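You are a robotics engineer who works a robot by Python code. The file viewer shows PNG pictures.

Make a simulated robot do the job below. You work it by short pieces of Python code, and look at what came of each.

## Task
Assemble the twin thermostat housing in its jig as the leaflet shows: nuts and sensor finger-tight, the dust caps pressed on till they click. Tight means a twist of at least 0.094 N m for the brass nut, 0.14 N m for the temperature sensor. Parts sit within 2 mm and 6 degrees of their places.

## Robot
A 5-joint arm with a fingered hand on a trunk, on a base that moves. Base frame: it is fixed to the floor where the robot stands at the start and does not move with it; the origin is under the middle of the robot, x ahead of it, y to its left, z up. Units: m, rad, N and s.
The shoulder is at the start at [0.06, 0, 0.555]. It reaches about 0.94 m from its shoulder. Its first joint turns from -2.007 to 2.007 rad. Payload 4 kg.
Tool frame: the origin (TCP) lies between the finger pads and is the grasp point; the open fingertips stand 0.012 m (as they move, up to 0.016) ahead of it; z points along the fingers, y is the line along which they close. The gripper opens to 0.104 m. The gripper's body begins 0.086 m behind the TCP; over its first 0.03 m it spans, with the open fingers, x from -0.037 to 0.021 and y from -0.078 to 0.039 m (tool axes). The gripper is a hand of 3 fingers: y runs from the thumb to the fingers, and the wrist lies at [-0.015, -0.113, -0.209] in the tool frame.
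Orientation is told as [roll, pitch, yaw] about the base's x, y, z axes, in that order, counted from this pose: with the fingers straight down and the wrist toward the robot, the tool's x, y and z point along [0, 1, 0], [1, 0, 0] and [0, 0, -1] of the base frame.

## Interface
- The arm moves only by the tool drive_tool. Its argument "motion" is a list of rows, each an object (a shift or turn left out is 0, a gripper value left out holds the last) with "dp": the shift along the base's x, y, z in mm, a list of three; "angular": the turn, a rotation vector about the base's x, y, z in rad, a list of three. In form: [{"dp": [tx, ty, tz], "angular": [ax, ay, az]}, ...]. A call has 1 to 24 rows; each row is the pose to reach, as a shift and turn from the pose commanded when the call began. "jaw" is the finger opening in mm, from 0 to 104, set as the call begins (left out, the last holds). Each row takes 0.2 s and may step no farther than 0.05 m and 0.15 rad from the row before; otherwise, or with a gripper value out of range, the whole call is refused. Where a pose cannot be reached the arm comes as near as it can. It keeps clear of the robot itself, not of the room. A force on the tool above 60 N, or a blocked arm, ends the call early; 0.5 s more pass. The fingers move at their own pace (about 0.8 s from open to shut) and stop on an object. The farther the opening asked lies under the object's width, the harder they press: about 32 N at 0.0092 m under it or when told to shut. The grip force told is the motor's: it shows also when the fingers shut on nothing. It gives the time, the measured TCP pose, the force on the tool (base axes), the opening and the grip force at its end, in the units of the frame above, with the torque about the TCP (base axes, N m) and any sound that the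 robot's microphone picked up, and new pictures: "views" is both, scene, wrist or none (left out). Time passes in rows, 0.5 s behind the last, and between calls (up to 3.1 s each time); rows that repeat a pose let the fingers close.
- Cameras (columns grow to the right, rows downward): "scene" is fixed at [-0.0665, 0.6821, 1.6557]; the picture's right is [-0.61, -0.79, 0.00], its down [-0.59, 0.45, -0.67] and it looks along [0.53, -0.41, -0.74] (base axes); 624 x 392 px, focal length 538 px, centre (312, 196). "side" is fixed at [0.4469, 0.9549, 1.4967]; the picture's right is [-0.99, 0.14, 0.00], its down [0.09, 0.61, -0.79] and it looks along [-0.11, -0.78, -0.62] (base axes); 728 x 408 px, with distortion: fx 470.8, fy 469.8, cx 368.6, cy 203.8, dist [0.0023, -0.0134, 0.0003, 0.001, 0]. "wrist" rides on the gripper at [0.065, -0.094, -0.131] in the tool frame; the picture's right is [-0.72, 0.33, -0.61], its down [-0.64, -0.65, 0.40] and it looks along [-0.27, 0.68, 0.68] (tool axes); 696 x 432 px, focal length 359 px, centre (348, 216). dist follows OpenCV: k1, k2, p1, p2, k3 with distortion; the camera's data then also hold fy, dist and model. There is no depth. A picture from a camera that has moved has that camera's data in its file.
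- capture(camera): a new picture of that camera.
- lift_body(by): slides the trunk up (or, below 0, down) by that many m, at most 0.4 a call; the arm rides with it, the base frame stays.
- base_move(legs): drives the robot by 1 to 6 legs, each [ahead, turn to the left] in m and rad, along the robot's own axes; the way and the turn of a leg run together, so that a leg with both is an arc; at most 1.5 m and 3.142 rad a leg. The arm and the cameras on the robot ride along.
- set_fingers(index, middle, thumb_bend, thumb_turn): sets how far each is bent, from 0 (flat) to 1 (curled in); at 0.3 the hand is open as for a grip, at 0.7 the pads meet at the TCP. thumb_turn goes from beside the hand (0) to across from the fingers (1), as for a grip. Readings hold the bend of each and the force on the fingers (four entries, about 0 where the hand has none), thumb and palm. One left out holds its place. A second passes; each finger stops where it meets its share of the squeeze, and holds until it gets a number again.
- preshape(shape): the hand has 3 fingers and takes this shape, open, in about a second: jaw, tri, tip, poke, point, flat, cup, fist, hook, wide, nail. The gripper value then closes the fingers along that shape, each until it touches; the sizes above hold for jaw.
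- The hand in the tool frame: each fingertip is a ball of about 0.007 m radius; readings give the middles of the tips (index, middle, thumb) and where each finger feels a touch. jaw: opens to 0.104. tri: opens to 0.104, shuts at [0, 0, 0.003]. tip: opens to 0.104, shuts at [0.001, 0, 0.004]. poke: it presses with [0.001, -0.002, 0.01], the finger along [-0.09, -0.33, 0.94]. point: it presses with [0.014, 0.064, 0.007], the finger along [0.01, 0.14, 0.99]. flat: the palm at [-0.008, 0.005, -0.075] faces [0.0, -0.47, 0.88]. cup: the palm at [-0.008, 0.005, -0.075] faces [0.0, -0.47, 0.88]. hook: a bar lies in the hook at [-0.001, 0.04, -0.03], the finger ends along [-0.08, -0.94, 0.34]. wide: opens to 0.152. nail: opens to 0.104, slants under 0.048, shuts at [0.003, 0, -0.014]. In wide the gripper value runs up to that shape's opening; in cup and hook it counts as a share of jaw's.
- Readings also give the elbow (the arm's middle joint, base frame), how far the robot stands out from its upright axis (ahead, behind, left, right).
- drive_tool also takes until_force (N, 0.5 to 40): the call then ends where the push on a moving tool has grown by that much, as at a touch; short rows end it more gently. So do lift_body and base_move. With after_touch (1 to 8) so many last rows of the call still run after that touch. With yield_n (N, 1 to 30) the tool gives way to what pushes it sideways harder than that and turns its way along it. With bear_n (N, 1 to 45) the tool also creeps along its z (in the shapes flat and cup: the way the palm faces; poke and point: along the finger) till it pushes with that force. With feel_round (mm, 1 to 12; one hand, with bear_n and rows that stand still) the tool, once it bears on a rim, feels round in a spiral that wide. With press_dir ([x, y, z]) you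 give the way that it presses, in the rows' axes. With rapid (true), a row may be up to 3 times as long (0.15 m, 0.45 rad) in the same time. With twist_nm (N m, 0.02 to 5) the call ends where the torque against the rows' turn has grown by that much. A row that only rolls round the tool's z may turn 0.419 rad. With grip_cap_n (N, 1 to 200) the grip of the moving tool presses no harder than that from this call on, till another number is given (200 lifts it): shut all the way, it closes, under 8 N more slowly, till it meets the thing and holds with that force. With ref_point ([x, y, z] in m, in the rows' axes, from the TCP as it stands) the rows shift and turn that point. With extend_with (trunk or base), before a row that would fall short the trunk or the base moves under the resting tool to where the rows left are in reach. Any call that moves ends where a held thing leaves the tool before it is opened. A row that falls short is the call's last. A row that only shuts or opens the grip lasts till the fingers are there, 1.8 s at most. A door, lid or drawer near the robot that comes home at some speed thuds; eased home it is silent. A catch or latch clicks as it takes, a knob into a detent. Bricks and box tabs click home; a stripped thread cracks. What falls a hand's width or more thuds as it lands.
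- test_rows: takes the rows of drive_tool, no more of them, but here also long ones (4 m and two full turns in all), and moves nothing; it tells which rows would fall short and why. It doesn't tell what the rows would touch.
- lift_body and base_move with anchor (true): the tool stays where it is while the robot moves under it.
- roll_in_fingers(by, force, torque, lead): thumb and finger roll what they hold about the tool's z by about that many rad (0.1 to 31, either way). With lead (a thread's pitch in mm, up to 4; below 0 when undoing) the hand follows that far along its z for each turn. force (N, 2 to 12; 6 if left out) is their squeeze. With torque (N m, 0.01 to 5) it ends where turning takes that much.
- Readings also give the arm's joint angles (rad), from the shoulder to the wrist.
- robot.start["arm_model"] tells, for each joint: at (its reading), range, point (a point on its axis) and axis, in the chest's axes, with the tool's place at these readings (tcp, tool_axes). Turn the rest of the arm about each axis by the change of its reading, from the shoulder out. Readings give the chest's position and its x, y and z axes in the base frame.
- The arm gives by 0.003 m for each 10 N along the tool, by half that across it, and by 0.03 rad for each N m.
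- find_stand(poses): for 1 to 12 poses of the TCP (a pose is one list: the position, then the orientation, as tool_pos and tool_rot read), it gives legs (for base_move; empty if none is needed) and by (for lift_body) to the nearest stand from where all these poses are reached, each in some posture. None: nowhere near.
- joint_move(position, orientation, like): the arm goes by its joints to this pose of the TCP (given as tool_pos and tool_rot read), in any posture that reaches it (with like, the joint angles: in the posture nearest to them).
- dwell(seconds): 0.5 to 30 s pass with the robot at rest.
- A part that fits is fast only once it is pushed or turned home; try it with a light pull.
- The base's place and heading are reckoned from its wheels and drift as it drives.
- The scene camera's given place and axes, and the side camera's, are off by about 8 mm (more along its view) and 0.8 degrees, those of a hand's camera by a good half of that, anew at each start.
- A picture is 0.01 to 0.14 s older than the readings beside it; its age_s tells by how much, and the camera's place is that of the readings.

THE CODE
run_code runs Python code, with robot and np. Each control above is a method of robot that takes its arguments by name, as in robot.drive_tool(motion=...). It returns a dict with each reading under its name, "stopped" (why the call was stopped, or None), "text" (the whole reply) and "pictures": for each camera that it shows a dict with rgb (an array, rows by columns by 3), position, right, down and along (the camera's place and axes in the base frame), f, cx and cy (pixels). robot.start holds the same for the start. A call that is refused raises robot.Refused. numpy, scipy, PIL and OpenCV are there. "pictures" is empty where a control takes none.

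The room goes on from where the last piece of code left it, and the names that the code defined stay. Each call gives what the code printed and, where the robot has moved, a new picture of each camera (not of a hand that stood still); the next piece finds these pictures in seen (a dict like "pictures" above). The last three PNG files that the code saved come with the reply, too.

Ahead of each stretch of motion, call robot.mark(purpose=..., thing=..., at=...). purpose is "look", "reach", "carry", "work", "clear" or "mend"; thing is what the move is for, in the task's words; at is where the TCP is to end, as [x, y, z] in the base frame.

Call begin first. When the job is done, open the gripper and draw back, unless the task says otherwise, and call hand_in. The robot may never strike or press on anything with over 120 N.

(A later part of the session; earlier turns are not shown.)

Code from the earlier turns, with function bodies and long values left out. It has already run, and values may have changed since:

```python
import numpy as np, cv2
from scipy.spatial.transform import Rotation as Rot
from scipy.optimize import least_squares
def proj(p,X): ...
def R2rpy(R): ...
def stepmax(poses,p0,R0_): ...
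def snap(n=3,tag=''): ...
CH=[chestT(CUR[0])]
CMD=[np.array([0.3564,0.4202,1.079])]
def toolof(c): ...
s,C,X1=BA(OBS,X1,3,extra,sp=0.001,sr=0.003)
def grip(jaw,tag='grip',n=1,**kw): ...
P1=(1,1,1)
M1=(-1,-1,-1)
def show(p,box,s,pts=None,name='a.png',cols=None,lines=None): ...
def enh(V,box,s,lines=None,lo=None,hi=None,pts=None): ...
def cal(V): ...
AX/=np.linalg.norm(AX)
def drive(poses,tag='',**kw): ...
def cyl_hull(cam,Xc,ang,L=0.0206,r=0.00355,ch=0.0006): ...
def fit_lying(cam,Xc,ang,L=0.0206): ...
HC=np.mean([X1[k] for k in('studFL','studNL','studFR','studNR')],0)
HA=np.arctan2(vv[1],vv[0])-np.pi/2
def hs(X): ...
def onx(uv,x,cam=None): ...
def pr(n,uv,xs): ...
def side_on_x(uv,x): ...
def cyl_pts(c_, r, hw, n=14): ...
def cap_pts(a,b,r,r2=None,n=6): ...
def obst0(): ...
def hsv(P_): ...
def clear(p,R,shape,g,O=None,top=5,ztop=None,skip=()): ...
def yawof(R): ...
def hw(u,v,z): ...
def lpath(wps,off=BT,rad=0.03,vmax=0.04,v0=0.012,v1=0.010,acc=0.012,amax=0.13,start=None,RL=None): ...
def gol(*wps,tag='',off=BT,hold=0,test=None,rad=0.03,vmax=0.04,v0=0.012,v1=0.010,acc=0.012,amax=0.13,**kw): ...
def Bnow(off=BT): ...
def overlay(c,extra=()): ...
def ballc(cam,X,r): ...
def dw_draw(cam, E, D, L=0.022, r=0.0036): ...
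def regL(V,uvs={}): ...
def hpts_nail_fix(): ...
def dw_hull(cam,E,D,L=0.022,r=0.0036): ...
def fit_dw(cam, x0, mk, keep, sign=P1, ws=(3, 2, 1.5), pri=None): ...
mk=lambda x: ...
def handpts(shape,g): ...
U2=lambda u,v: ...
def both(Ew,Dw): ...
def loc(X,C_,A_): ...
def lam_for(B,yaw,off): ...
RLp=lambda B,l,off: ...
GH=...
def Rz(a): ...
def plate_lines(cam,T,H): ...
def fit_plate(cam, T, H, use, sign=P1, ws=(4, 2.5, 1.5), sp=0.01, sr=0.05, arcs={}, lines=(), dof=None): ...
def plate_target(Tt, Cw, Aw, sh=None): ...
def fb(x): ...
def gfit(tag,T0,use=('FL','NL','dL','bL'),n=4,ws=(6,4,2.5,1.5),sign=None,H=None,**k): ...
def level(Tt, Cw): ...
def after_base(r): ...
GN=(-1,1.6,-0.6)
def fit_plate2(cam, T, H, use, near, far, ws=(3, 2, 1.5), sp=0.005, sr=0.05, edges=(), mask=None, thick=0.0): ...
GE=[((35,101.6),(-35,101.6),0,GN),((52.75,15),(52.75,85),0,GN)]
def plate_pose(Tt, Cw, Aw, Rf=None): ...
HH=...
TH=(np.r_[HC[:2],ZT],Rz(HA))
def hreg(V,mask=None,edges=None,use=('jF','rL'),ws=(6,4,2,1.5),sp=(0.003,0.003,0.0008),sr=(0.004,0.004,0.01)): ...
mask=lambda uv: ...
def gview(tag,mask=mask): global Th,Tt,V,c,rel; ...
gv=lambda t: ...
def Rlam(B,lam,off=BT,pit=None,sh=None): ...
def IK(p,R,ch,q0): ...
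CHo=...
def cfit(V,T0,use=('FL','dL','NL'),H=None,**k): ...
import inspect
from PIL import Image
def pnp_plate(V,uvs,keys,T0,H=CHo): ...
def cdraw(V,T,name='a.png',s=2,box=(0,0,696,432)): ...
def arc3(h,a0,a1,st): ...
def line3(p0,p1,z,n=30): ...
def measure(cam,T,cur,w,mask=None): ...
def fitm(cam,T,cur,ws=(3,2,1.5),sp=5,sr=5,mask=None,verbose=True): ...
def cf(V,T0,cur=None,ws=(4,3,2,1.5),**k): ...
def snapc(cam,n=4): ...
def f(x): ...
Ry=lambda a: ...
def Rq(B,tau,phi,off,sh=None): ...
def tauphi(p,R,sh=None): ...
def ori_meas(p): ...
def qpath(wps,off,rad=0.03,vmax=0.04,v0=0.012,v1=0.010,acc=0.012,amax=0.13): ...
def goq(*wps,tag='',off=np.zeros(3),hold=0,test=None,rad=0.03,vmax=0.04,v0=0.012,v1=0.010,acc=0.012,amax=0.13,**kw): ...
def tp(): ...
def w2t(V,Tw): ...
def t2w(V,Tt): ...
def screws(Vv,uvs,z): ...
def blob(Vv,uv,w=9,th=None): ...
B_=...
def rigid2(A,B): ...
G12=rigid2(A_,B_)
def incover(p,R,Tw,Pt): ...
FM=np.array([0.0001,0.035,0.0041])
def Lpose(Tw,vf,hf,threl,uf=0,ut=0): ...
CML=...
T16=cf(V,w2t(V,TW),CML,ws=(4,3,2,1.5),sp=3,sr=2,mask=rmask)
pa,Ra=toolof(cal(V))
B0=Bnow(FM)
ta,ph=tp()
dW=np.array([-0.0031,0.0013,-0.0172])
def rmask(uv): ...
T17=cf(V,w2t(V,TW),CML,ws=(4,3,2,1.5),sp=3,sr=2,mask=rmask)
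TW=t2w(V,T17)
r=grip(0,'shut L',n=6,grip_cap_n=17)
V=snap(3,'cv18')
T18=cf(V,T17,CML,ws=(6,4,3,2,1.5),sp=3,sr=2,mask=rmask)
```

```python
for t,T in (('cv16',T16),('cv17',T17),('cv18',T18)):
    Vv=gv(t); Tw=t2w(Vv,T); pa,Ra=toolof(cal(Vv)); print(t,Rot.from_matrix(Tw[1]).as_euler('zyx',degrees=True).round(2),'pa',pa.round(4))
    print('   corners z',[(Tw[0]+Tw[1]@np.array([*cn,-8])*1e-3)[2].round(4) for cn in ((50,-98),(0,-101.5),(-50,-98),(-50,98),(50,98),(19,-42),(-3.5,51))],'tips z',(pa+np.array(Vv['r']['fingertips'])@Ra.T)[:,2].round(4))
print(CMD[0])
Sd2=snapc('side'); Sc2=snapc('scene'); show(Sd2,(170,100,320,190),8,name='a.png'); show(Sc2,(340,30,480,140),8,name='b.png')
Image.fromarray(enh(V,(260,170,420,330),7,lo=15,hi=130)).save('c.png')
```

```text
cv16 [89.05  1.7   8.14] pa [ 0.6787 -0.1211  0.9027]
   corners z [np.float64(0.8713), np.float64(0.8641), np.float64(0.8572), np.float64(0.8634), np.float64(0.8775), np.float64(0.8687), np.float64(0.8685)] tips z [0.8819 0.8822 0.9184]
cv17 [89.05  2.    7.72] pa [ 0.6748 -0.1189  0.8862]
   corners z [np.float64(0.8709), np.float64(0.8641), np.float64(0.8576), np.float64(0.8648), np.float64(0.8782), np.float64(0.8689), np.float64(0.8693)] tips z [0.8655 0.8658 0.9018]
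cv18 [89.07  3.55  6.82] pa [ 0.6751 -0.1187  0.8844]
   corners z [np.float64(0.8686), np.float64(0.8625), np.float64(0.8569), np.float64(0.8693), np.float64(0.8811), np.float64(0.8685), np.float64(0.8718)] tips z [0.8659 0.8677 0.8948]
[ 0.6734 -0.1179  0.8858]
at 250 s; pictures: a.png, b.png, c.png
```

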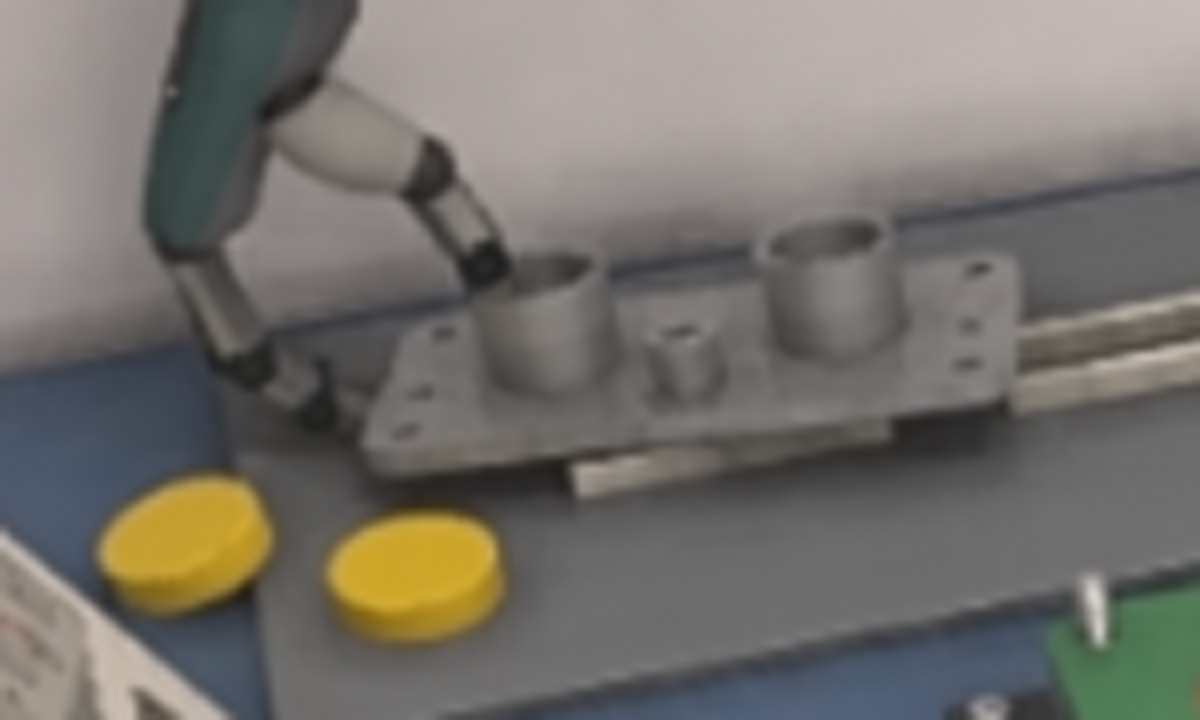

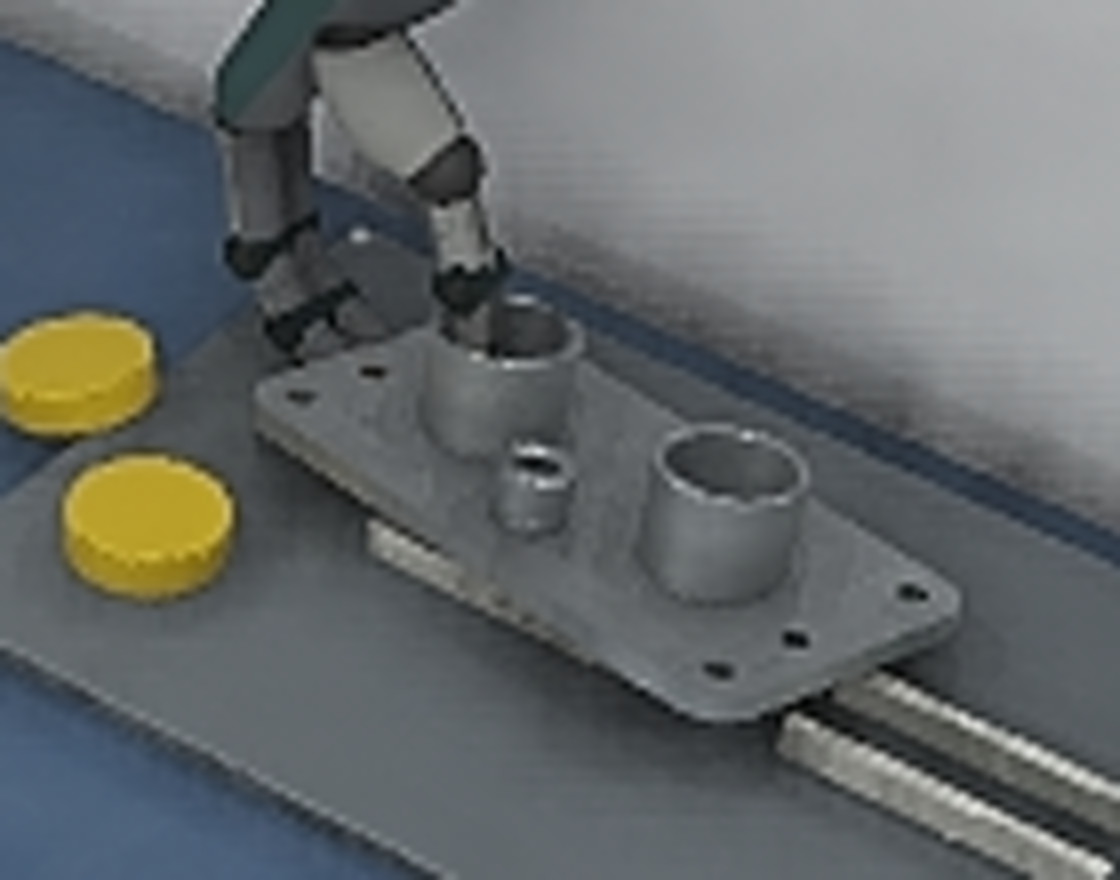

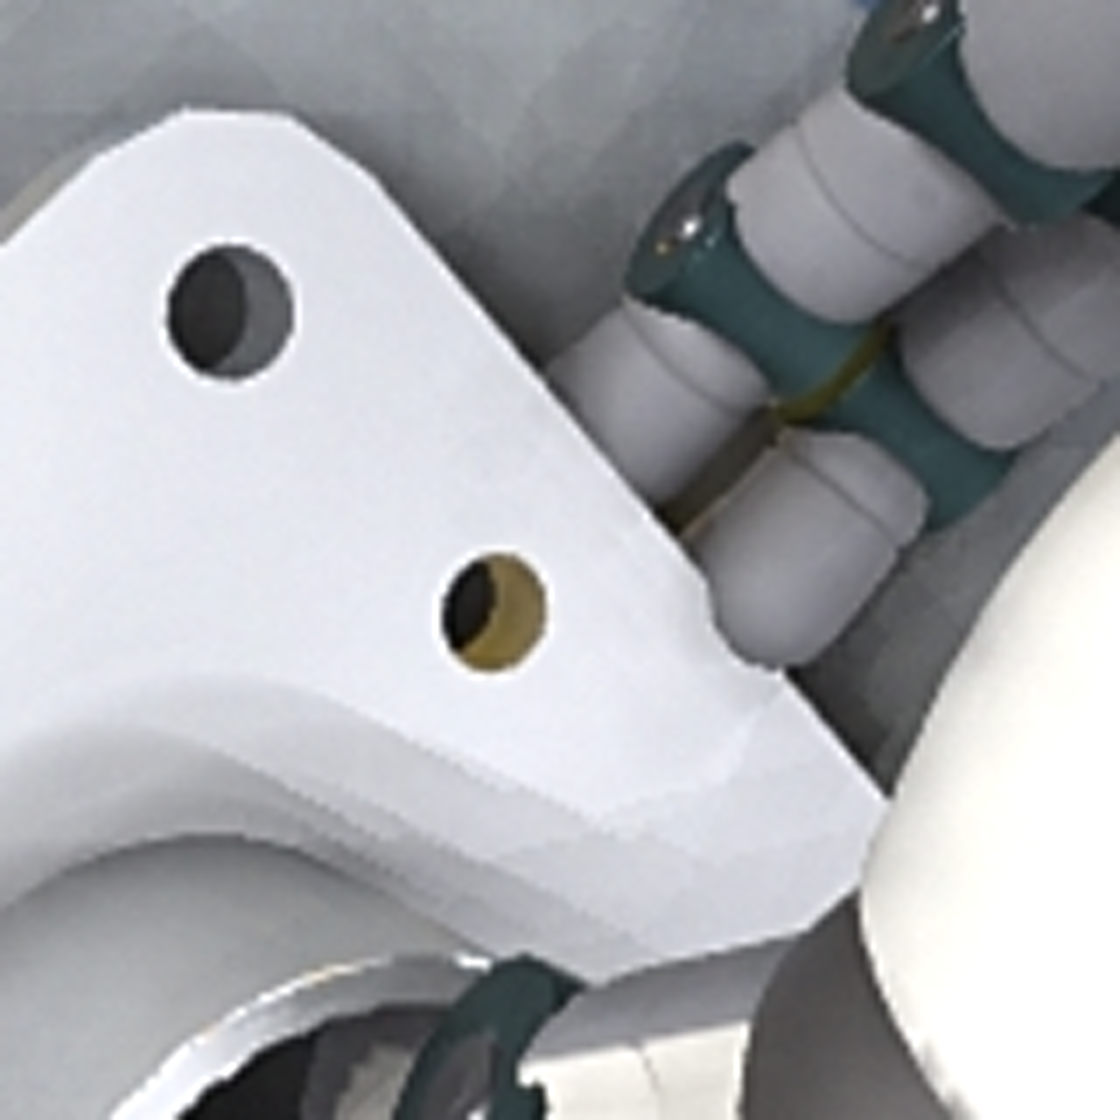

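```python
B0=Bnow(FM); ta,ph=tp()
robot.mark(purpose='carry',thing='cover',at=[float(x) for x in CMD[0]+[0,0,0.012]])
r=goq((B0+[0,0,0.012],ta,ph),off=FM,tag='test lift',vmax=0.003,v0=0.0015,v1=0.002,acc=0.0008,hold=3,grip_cap_n=14.5)
print(r['fingertips'],r['finger forces'])
V=snap(3,'cv19'); V['ch']=CH[0]
T19=cf(V,T18,CML,ws=(8,6,4,3,2,1.5),sp=3,sr=4,mask=rmask); cdraw(V,T19)
```

```text
test lift | clock=251.8 pos=[0.674, -0.1178, 0.8984] rot=[-0.047, 0.534, 0.079] force=[0.2, 0.1, -4.5] torque=[-0.03, -0.4, 0.02] gap=0.0398 grip=14.5  
    mean force: [0.02, 0.06, -4.95]
    touch: [[0.0084, 0.0245, 0.0056], [-0.0095, 0.0226, 0.0064], [0.001, -0.0249, -0.0086]]
    joints allow a turn about the tool's z of: [0.0, 0.0]
[[0.0089, 0.029, 0.0041], [-0.0094, 0.027, 0.0044], [0.0006, -0.0253, 0.0027]] [7.2, 8.3, 0.0, 0.0, 15.1, 0.1]
   {'FR': (36, 0.06), 'dR': (27, 0.09), 'nRi': (51, 0.03), 'boi': (29, 0.24), 'eF': (35, -0.0), 'eR': (6, 0.08)}
cv19 mad 0.1 in hand [  8.48 -67.27  49.3 ] dx [-1.12  0.7   1.42 -1.1  -2.51  0.3 ]
  tips [[9.6, -105.8, -5.0], [-8.5, -105.6, -1.8], [0.7, -59.1, 22.5]] world [ 0.5915 -0.1184  0.8903] [ 6.93 -1.76 90.26]
at 252 s; pictures: scene, wrist, side, a.png
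```

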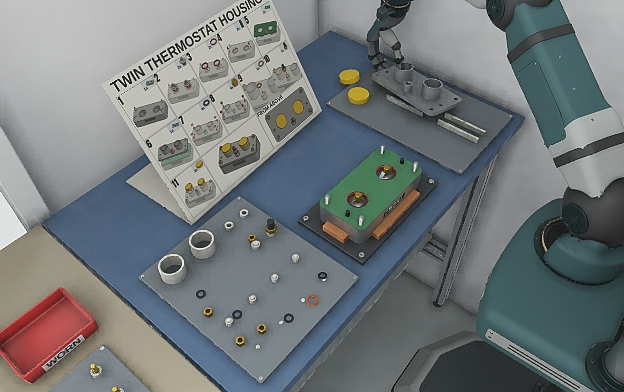

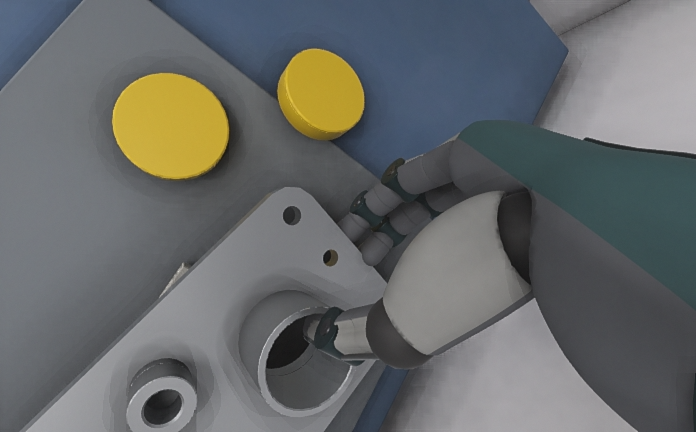

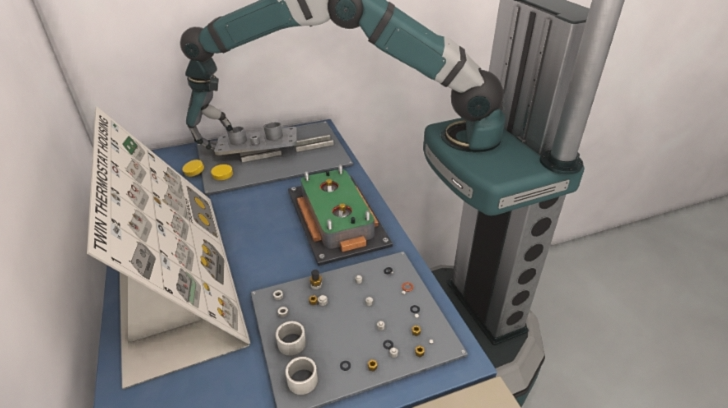

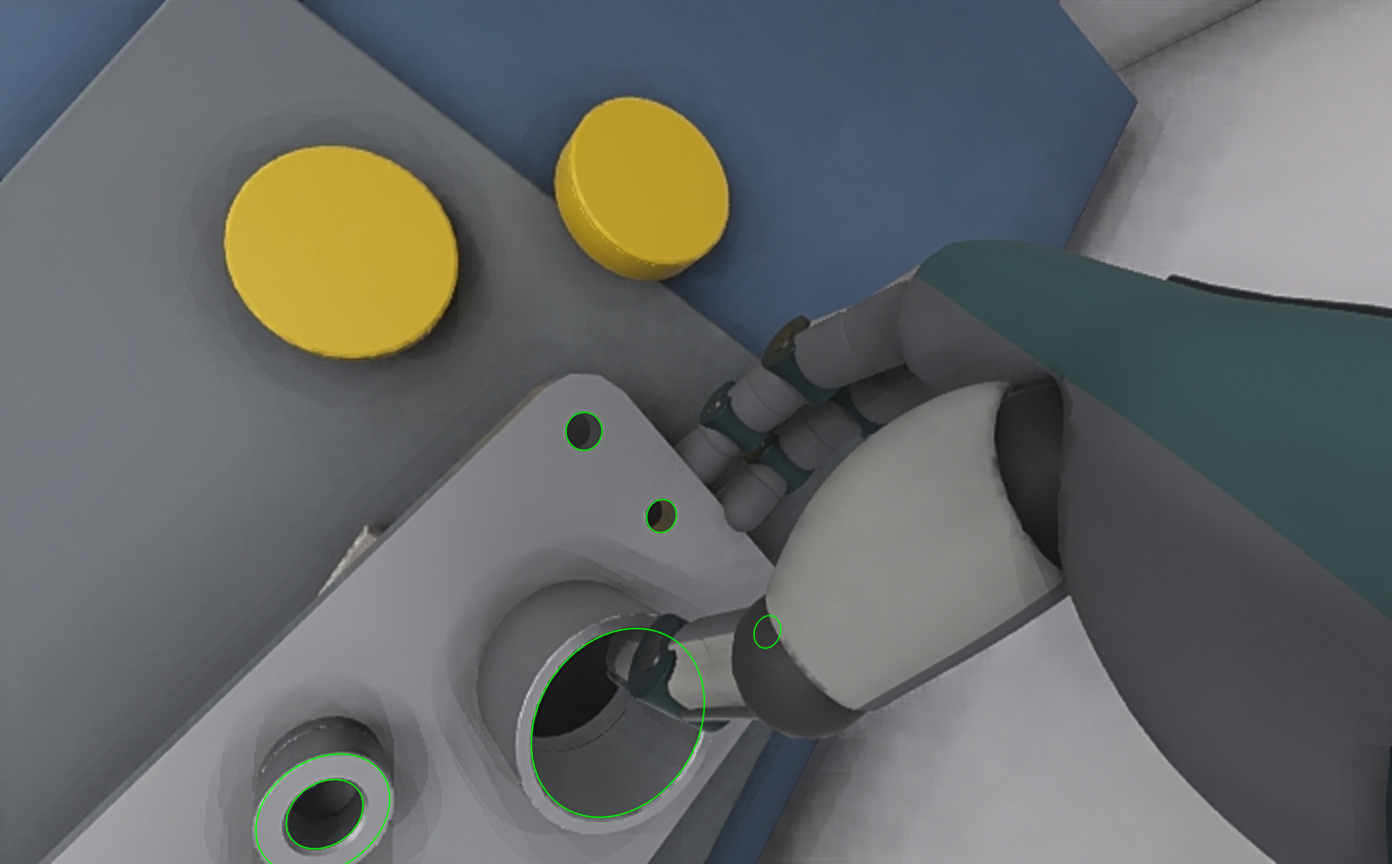

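```python
GX1=(Rz(np.radians(0.3)),None); GX1=(GX1[0],np.array([0.5832,-0.0816,0])-GX1[0]@np.array([0.5832,-0.0846,0]))
G=(G12[0]@GX1[0],G12[0]@GX1[1]+G12[1]); gx=lambda P:np.array(P)@G[0].T+G[1]; dG=np.arctan2(G[0][1,0],G[0][0,0])
HC3=gx(np.r_[HC[:2],0.9087]); AW=HA+dG+np.pi; print(HA,HC3,np.degrees(AW))
print('check jig FR', gx(np.r_[HC[:2],0]+Rz(HA)@(np.array([1,-1,0])*(Rz(-HA)@(X1['jigFL']-np.r_[HC[:2],0])))),B_[0])
def place_err(Tt,sh=None,Cw=None,Aw=None):
    p,R,e=plate_target(Tt,HC3 if Cw is None else Cw,AW if Aw is None else Aw,sh); t,f_,o=tauphi(p,R,sh); return p.round(4),np.degrees([t,f_]).round(1),round(o,2)
print(place_err(T19))
yc=T19[1].T@[0,1,0]; xc=T19[1].T@[1,0,0]; print('rel pitch',np.degrees(np.arcsin(-yc[2])),'rel lean',np.degrees(np.arcsin(-xc[2])),'roll axis in cover',T19[1].T@AX)
for sh in ([0.075,0.021],[0.12,0.035],[0.16,0.045],[0.12,0.0],[0.0,0.0],[0.0,0.2]): print(sh,place_err(T19,np.r_[sh,1.04]))
```

```text
0.23953809931497938 [0.4086 0.1761 0.9087] 193.19216117323157
check jig FR [0.5003 0.0771 0.    ] [0.4988 0.0748 0.8622]
(array([0.3887, 0.2565, 0.9219]), array([10.6, 71.2]), np.float64(6.1))
rel pitch 27.554910335978725 rel lean 8.087395550362956 roll axis in cover [-0.1234 -0.1719 -0.9774]
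[0.075, 0.021] (array([0.3887, 0.2565, 0.9219]), array([10.6, 71.2]), np.float64(6.09))
[0.12, 0.035] (array([0.3887, 0.2565, 0.9219]), array([10.9, 68.4]), np.float64(5.57))
[0.16, 0.045] (array([0.3887, 0.2565, 0.9219]), array([11.2, 64.9]), np.float64(4.88))
[0.12, 0.0] (array([0.3887, 0.2565, 0.9219]), array([11.3, 64.2]), np.float64(4.73))
[0.0, 0.0] (array([0.3887, 0.2565, 0.9219]), array([10.2, 74.9]), np.float64(6.76))
[0.0, 0.2] (array([0.3887, 0.2565, 0.9219]), array([  6.2, 101.2]), np.float64(10.57))
at 252 s; pictures: none, as the robot has not moved
```

```python
def cover_pose(Tt,Cw,Aw,wt=0.):
    def f(x):
        Rp=Rq(Cw,x[0],x[1],Tt[0])[1]@Tt[1]; a=np.arctan2(Rp[1,0],Rp[0,0])-Aw; return [np.sin(a)*10,(Rp[2,0]-np.sin(np.radians(wt)))*10]
    so=least_squares(f,[0.18,1.25]); Rp=Rq(Cw,*so.x,Tt[0])[1]@Tt[1]; return np.degrees(so.x[0]),np.degrees(so.x[1]),np.degrees(np.arcsin(Rp[2,1]))
for wt in (0,-2,2): print(wt,cover_pose(T19,np.r_[HC3[:2],0.95],AW,wt))
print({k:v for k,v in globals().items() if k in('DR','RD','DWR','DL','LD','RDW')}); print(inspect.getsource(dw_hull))
Ch=np.r_[HC3[:2],0.951]; taH,phH,tl=cover_pose(T19,Ch,AW)
C0=Bnow(T19[0]); ta,ph=tp()
wps=[(C0+[-0.005,0.005,0.05],ta,ph+2),(np.r_[0.5*(C0+Ch)[:2],0.968],0.5*(ta+taH),0.5*(ph+phH)),(Ch+[0.004,-0.008,0.017],taH,phH-2),(Ch,taH,phH)]
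P_=goq(*wps,off=T19[0],test=True,rad=0.03,vmax=0.034,amax=0.125,v0=0.005,v1=0.004,acc=0.007)
for p,R in P_:
    Tw=(p+R@T19[0],R@T19[1]); cn=np.array([Tw[0]+Tw[1]@np.array([a,b,-8])*1e-3 for a in(-52,52) for b in(-101,101)])
    print(Tw[0].round(3),Rot.from_matrix(Tw[1]).as_euler('ZYX',degrees=True).round(1),cn[:,2].min().round(3))
```

```text
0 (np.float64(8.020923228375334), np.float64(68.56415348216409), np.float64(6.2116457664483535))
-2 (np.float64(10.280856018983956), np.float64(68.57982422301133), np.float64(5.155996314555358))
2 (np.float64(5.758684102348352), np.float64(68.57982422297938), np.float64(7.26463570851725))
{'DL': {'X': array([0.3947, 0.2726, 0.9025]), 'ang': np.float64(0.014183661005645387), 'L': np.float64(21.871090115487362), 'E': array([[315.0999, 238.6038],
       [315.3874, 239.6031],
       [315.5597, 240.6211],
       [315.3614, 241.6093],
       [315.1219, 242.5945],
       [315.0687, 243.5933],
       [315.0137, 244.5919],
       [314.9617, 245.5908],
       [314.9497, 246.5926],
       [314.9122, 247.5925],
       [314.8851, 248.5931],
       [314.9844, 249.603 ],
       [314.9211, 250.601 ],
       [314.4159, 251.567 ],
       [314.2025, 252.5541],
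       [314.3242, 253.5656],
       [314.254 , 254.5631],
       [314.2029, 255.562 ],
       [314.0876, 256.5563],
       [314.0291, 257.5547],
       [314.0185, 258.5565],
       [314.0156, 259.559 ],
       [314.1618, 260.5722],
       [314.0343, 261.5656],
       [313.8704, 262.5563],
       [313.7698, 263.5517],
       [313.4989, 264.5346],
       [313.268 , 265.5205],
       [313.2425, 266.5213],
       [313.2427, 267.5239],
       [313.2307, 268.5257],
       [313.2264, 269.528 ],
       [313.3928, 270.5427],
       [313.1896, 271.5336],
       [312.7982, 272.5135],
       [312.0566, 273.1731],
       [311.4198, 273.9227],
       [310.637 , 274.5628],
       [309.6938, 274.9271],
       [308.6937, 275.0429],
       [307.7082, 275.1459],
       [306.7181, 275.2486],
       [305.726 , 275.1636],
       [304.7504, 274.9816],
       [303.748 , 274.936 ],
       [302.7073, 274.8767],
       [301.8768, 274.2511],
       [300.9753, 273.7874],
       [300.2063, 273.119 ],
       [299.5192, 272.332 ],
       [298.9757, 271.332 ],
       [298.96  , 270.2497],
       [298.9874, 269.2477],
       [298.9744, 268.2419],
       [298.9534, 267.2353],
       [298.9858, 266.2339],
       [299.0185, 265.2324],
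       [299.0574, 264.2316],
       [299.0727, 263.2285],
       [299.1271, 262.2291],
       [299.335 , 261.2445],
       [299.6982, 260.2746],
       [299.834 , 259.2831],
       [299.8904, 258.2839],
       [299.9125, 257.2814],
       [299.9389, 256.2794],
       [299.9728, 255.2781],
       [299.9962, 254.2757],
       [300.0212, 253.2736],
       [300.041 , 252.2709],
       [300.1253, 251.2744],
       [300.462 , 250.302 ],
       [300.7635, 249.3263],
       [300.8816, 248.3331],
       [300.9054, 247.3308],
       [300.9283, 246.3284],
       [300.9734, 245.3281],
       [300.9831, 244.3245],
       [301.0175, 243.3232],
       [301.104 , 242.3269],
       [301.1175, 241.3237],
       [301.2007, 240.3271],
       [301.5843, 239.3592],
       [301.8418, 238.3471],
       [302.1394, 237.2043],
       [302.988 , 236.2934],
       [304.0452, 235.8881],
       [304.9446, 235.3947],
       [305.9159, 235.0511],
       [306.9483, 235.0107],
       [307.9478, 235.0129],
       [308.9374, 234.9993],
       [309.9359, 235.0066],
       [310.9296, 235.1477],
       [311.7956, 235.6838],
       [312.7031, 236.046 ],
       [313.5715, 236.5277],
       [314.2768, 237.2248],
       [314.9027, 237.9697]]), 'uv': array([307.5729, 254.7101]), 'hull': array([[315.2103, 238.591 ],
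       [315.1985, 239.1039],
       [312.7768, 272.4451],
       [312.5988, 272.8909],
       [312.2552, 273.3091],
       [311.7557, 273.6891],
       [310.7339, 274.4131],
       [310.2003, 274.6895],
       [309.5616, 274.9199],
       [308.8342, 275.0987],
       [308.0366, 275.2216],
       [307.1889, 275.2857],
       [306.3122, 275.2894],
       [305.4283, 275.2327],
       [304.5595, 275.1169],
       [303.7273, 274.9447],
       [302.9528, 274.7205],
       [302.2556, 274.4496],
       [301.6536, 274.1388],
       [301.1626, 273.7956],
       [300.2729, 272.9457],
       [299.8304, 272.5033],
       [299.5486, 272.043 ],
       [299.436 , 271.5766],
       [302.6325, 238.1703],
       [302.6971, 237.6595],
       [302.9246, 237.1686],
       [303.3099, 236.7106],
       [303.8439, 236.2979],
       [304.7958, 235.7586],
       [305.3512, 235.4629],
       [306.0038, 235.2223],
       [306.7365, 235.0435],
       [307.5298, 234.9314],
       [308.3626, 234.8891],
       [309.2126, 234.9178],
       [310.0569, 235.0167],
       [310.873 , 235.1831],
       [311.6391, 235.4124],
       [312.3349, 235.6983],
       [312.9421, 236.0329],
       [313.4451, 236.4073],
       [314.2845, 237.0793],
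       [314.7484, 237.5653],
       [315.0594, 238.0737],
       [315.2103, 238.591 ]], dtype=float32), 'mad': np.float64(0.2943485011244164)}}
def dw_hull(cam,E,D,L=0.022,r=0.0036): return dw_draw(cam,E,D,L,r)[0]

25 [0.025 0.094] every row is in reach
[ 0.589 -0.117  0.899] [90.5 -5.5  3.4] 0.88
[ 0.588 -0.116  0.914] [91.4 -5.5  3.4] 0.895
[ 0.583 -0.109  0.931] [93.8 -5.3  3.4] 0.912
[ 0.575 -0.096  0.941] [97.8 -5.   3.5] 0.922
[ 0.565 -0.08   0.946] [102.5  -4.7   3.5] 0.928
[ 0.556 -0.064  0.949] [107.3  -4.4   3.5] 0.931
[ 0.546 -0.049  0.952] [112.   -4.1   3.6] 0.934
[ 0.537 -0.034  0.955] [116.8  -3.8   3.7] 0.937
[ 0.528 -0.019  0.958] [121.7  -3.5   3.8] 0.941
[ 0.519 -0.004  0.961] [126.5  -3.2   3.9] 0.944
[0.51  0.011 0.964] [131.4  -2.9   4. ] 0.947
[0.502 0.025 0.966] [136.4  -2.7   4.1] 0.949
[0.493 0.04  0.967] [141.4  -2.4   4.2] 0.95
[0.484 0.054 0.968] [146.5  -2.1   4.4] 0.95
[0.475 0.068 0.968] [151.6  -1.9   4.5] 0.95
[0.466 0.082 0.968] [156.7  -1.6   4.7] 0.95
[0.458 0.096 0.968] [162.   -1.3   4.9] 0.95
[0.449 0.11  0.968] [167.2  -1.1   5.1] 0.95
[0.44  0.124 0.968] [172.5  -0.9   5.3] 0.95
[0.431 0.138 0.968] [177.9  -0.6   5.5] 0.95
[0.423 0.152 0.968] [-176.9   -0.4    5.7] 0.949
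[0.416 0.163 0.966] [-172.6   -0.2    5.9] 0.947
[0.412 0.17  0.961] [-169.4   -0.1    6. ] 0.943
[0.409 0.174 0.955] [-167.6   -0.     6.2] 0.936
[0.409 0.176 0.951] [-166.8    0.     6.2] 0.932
at 252 s; pictures: scene, wrist, side
```

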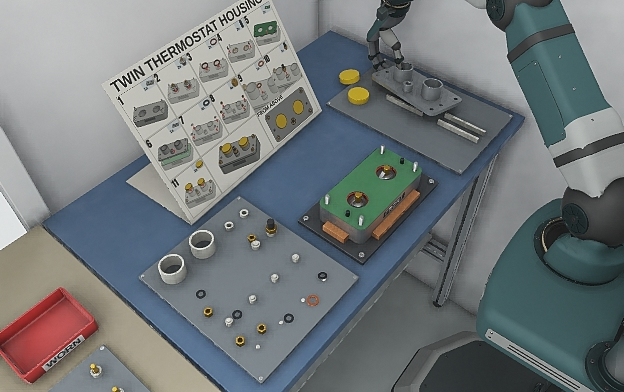

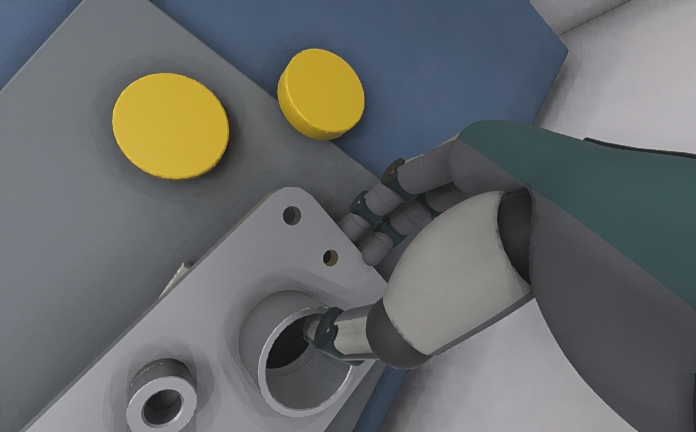

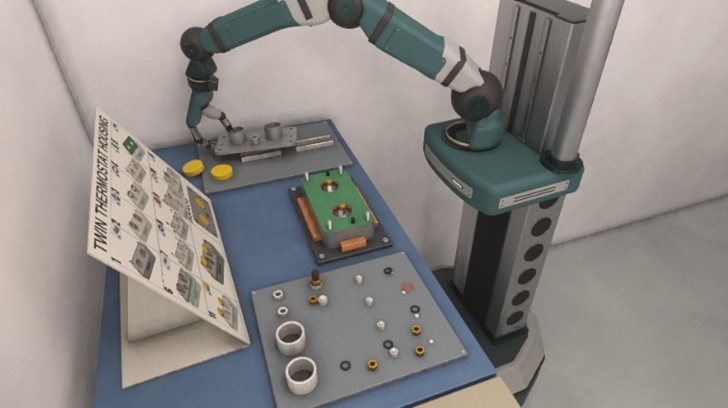

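```python
eL=np.array([np.cos(AW-np.pi/2),np.sin(AW-np.pi/2),0]); print(eL)
Cs=Ch-0.024*eL+[0,0,0.004]; taS,phS,tl=cover_pose(T19,Cs,AW)
wps=[(C0+[-0.005,0.005,0.05],ta,ph+2),(np.r_[0.5*(C0+Cs)[:2],0.966],0.5*(ta+taS),0.5*(ph+phS)),(Cs+[0.012,-0.018,0.011],taS,phS-4),(Cs,taS,phS)]
P_=qpath(wps,T19[0],0.03,0.033,0.005,0.004,0.007,0.122); print(len(P_),stepmax(P_,*CMD))
if len(P_)<=24:
    robot.mark(purpose='carry',thing='cover',at=[float(x) for x in P_[-1][0]])
    r=drive(P_,'carry cover'); print(r['fingertips'],r['finger forces'],r['joint angles'])
    V=snap(3,'cv20'); V['ch']=CH[0]
    T20=cf(V,T19,CML,ws=(6,4,3,2,1.5),sp=3,sr=4,mask=rmask); cdraw(V,T20)
```

```text
[-0.2282  0.9736  0.    ]
25 (np.float64(0.0239320490302147), 0.09260908065979549)
at 252 s; pictures: none, as the robot has not moved
```

```python
P_=qpath(wps,T19[0],0.03,0.036,0.005,0.004,0.008,0.133); print(len(P_),stepmax(P_,*CMD))
if len(P_)<=24:
    robot.mark(purpose='carry',thing='cover',at=[float(x) for x in P_[-1][0]])
    r=drive(P_,'carry cover'); print(r['fingertips'],r['finger forces'],r['joint angles'])
    V=snap(3,'cv20'); V['ch']=CH[0]
    T20=cf(V,T19,CML,ws=(6,4,3,2,1.5),sp=3,sr=4,mask=rmask); cdraw(V,T20)
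```

```text
23 (np.float64(0.026184393672163353), 0.1017560965713777)
carry cover | clock=257.6 pos=[0.394, 0.2342, 0.9598] rot=[-0.154, 0.596, 1.818] force=[-0.2, 0.1, -5.0] torque=[0.4, 0.13, -0.01] gap=0.0395 grip=13.5  
    touch: [[0.0089, 0.0251, 0.0054], [-0.008, 0.0232, 0.0067], [-0.0014, -0.023, -0.0067]]
    joints allow a turn about the tool's z of: [0.0, 0.0]
[[0.0089, 0.029, 0.0041], [-0.0094, 0.027, 0.0044], [0.0006, -0.0253, 0.0027]] [7.1, 7.8, 0.0, 0.1, 14.1, 0.0] [-0.387, 0.094, 0.0, 2.112, 0.0, 0.801, -1.248]
   {'FR': (36, 0.05), 'dR': (28, 0.12), 'nRi': (56, 0.06), 'boi': (30, 0.26), 'eF': (35, 0.01), 'eR': (6, 0.2)}
cv20 mad 0.12 in hand [  8.38 -67.79  49.42] dx [-0.11 -0.53  0.13  0.23 -1.36  0.53]
  tips [[9.7, -106.3, -4.9], [-8.5, -106.1, -1.9], [0.5, -59.6, 22.4]] world [0.4145 0.152  0.9558] [   2.1    -9.71 -166.7 ]
at 258 s; pictures: scene, wrist, side, a.png
```

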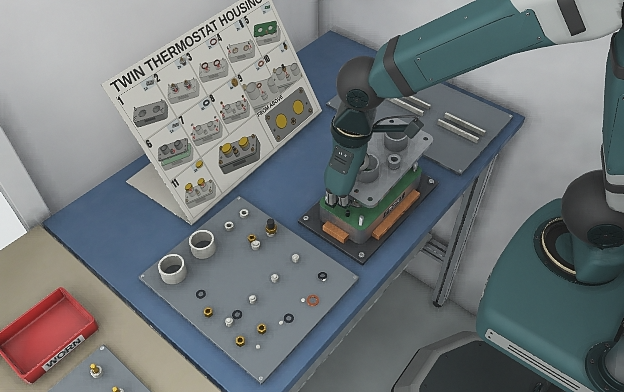

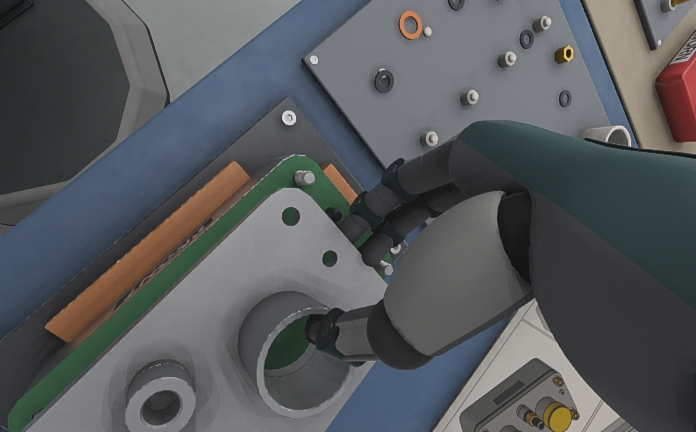

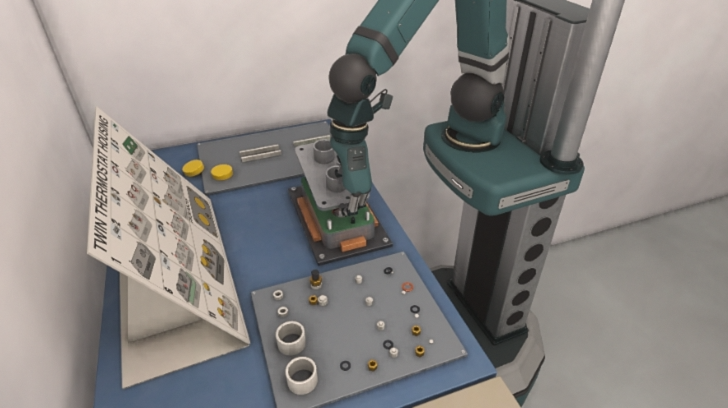

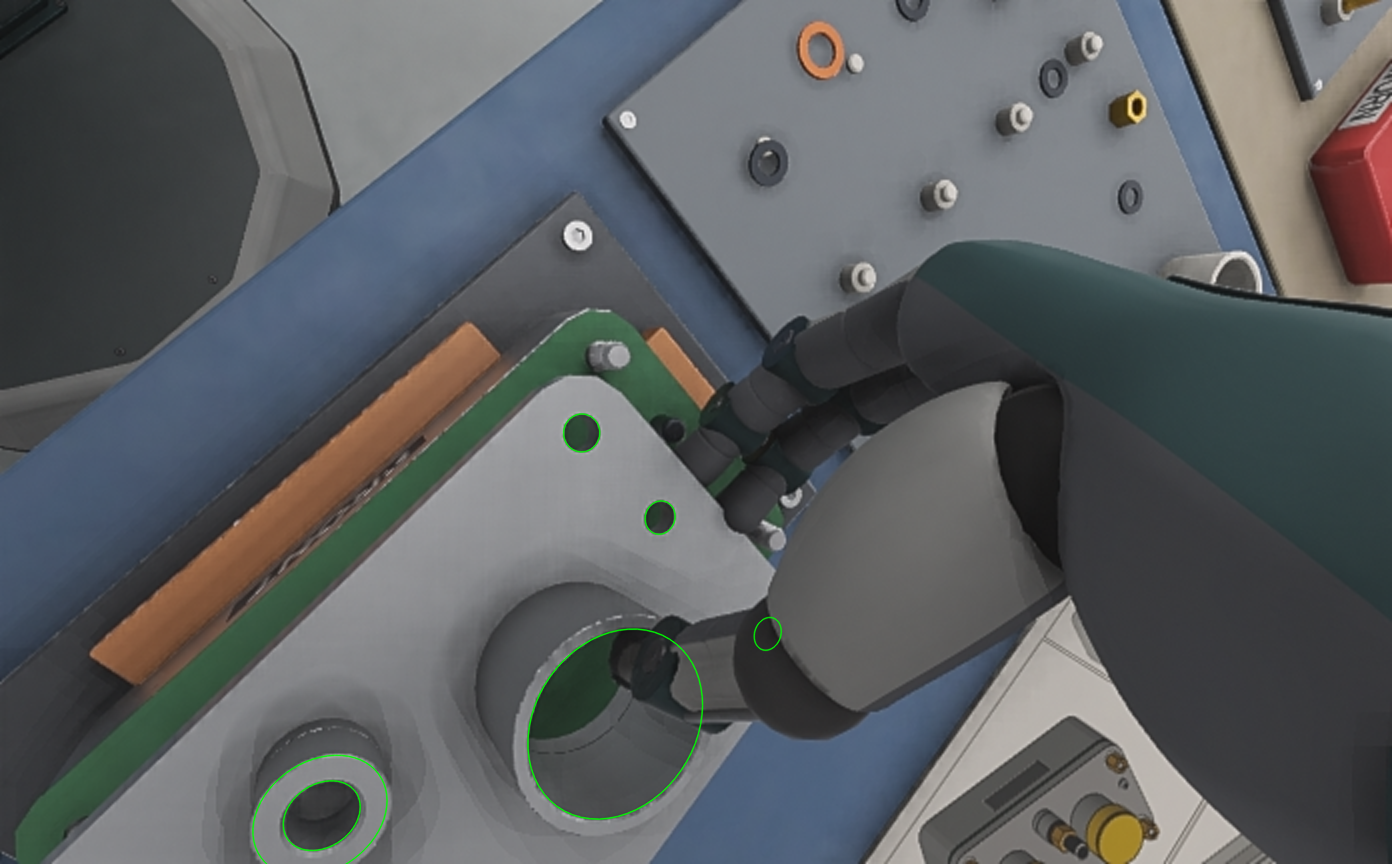

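```python
print(HH,TH,GH,GE,GN)
c=cal(V)
TH3=(gx(TH[0]),G[0]@TH[1])
def hdraw(V,Tw,box,s,name,Tc=None):
    c=cal(V); L=[]; a=np.linspace(0,2*np.pi,60)
    hs_=[(su*38.8,sv*87.6,3.9,z) for su in(-1,1) for sv in(-1,1) for z in(2,22.5)]+[(-8.9,87.6,3.6,13.5),(-8.9,-87.6,3.6,13.5)]+[HH[k] for k in HH if k.startswith('j')]
    for h in hs_:
        z=h[3] if len(h)>3 else 0; L.append(proj(c,Tw[0]+(np.c_[h[0]+h[2]*np.cos(a),h[1]+h[2]*np.sin(a),0*a+z]*1e-3)@Tw[1].T))
    L.append(proj(c,Tw[0]+(np.array([[-52.75,-90,2],[-52.75,90,2]])*1e-3)@Tw[1].T))
    im=enh(V,box,s,lines=[l for l in L if np.abs(l).max()<3000],lo=10,hi=200); Image.fromarray(im).save(name)
hdraw(V,TH3,(260,100,420,290),6,'a.png'); hdraw(V,TH3,(0,340,120,432),8,'b.png')
```

```text
{'jF': (np.float64(66.7), np.float64(117.3), 5.1, np.float64(-36.51424452017782)), 'jN': (np.float64(-65.3), np.float64(117.9), 5.1, np.float64(-35.60215073578843)), 'rL': (np.float64(0.5), np.float64(45.3), 23.8), 'rR': (np.float64(0.5), np.float64(-46.6), 23.8)} (array([0.4046, 0.1813, 0.8987]), array([[ 0.9714, -0.2373,  0.    ],
       [ 0.2373,  0.9714,  0.    ],
       [ 0.    ,  0.    ,  1.    ]])) {'FL': (38.8, 87.6, 4.5), 'NL': (-38.8, 87.6, 4.5), 'dL': (-8.9, 87.6, 4.2), 'FR': (38.8, -87.6, 4.5), 'NR': (-38.8, -87.6, 4.5), 'dR': (-8.9, -87.6, 4.2), 'bL': (0, 45.8, 20.15), 'bR': (0, -45.8, 20.15)} [((35, 101.6), (-35, 101.6), 0, (-1, 1.6, -0.6)), ((52.75, 15), (52.75, 85), 0, (-1, 1.6, -0.6))] (-1, 1.6, -0.6)
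at 258 s; pictures: a.png, b.png
```

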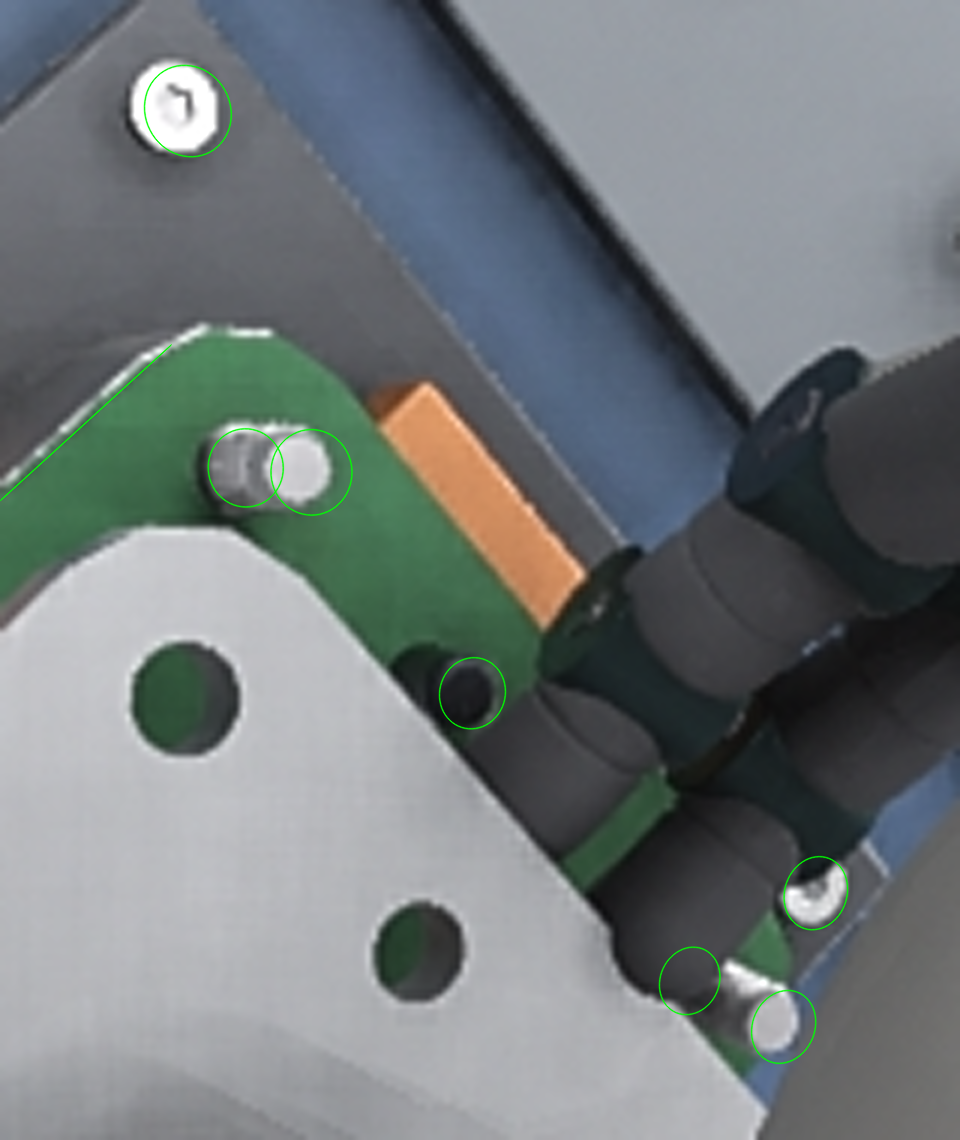

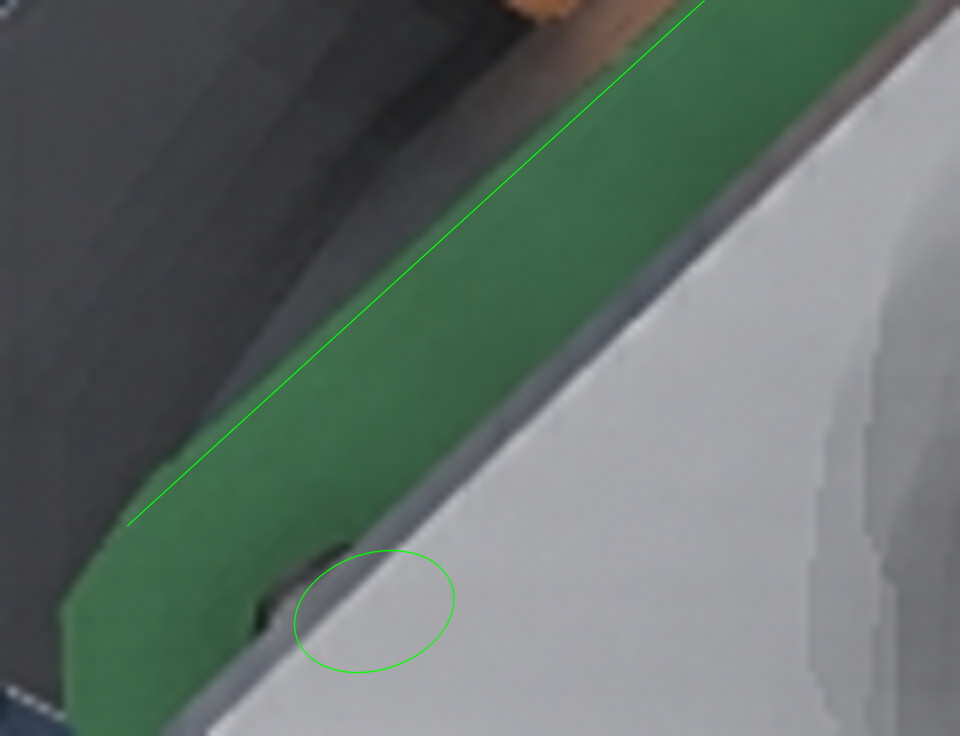

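```python
HM=[('sNL',arc3((-38.8,87.6,2.95,22.5),0,360,15),M1),('sFL',arc3((38.8,87.6,2.95,22.5),0,360,15),M1),('jN',arc3(HH['jN'],0,360,12),M1),
    ('gN',line3((-52.75,40),(-52.75,-85),1.0,40),GN),('gL',line3((-20,101.6),(-38,101.6),2,8),GN),('sNR',arc3((-38.8,-87.6,4.5,2),160,240,8),P1)]
c=cal(V); TH0=(TH3[0]+[-0.0010,0.0004,0],TH3[1])
def hshow(V,c,T,E,box,s,name):
    Image.fromarray(enh(V,box,s,pts=list(E),lo=10,hi=200)).save(name)
for cur in (HM,HM[:3],HM[:2]+HM[3:]):
    TH4,E,mad,x=fitm(c,TH0,cur,ws=(3,2,1.5,1.5),sp=np.array([3,3,1.0]),sr=np.array([0.4,0.4,2])); print(round(mad,2),x.round(2),TH4[0].round(4),Rot.from_matrix(TH4[1]).as_euler('ZYX',degrees=True).round(2),
      [(TH4[0]+TH4[1]@np.array(q)*1e-3).round(4) for q in ((-38.8,87.6,22.5),(38.8,87.6,22.5),(-38.8,-87.6,22.5))])
TH4,E,mad,x=fitm(c,TH0,HM,ws=(3,2,1.5,1.5),sp=np.array([3,3,1.0]),sr=np.array([0.4,0.4,2]),verbose=False)
hdraw(V,TH4,(260,100,420,290),6,'a.png'); hdraw(V,TH4,(0,340,120,432),8,'b.png')
```

```text
{'sNL': (24, 0.15), 'sFL': (23, 0.08), 'jN': (30, -0.19), 'sNR': (6, -0.04)}
0.17 [ 0.13 -1.42  0.38 -0.32  0.03  0.12] [0.4078 0.1751 0.8991] [13.26  0.06 -0.18] [array([0.3499, 0.2516, 0.9214]), array([0.4254, 0.2694, 0.9213]), array([0.3901, 0.081 , 0.9219])]
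   {'sNL': (24, 0.14), 'sFL': (23, 0.12), 'jN': (30, -0.18)}
0.18 [ 0.26 -1.32  0.12 -0.18  0.05  0.23] [0.4079 0.1752 0.8988] [13.32  0.05 -0.09] [array([0.35  , 0.2516, 0.9212]), array([0.4255, 0.2694, 0.9211]), array([0.3903, 0.0811, 0.9215])]
   {'sNL': (24, 0.14), 'sFL': (23, 0.08), 'sNR': (6, -0.03)}
0.17 [ 0.08 -1.44  0.42 -0.21  0.25  0.19] [0.4077 0.1751 0.8991] [13.3   0.17 -0.08] [array([0.3499, 0.2515, 0.9216]), array([0.4254, 0.2693, 0.9214]), array([0.3902, 0.081 , 0.9219])]
at 258 s; pictures: a.png, b.png
```

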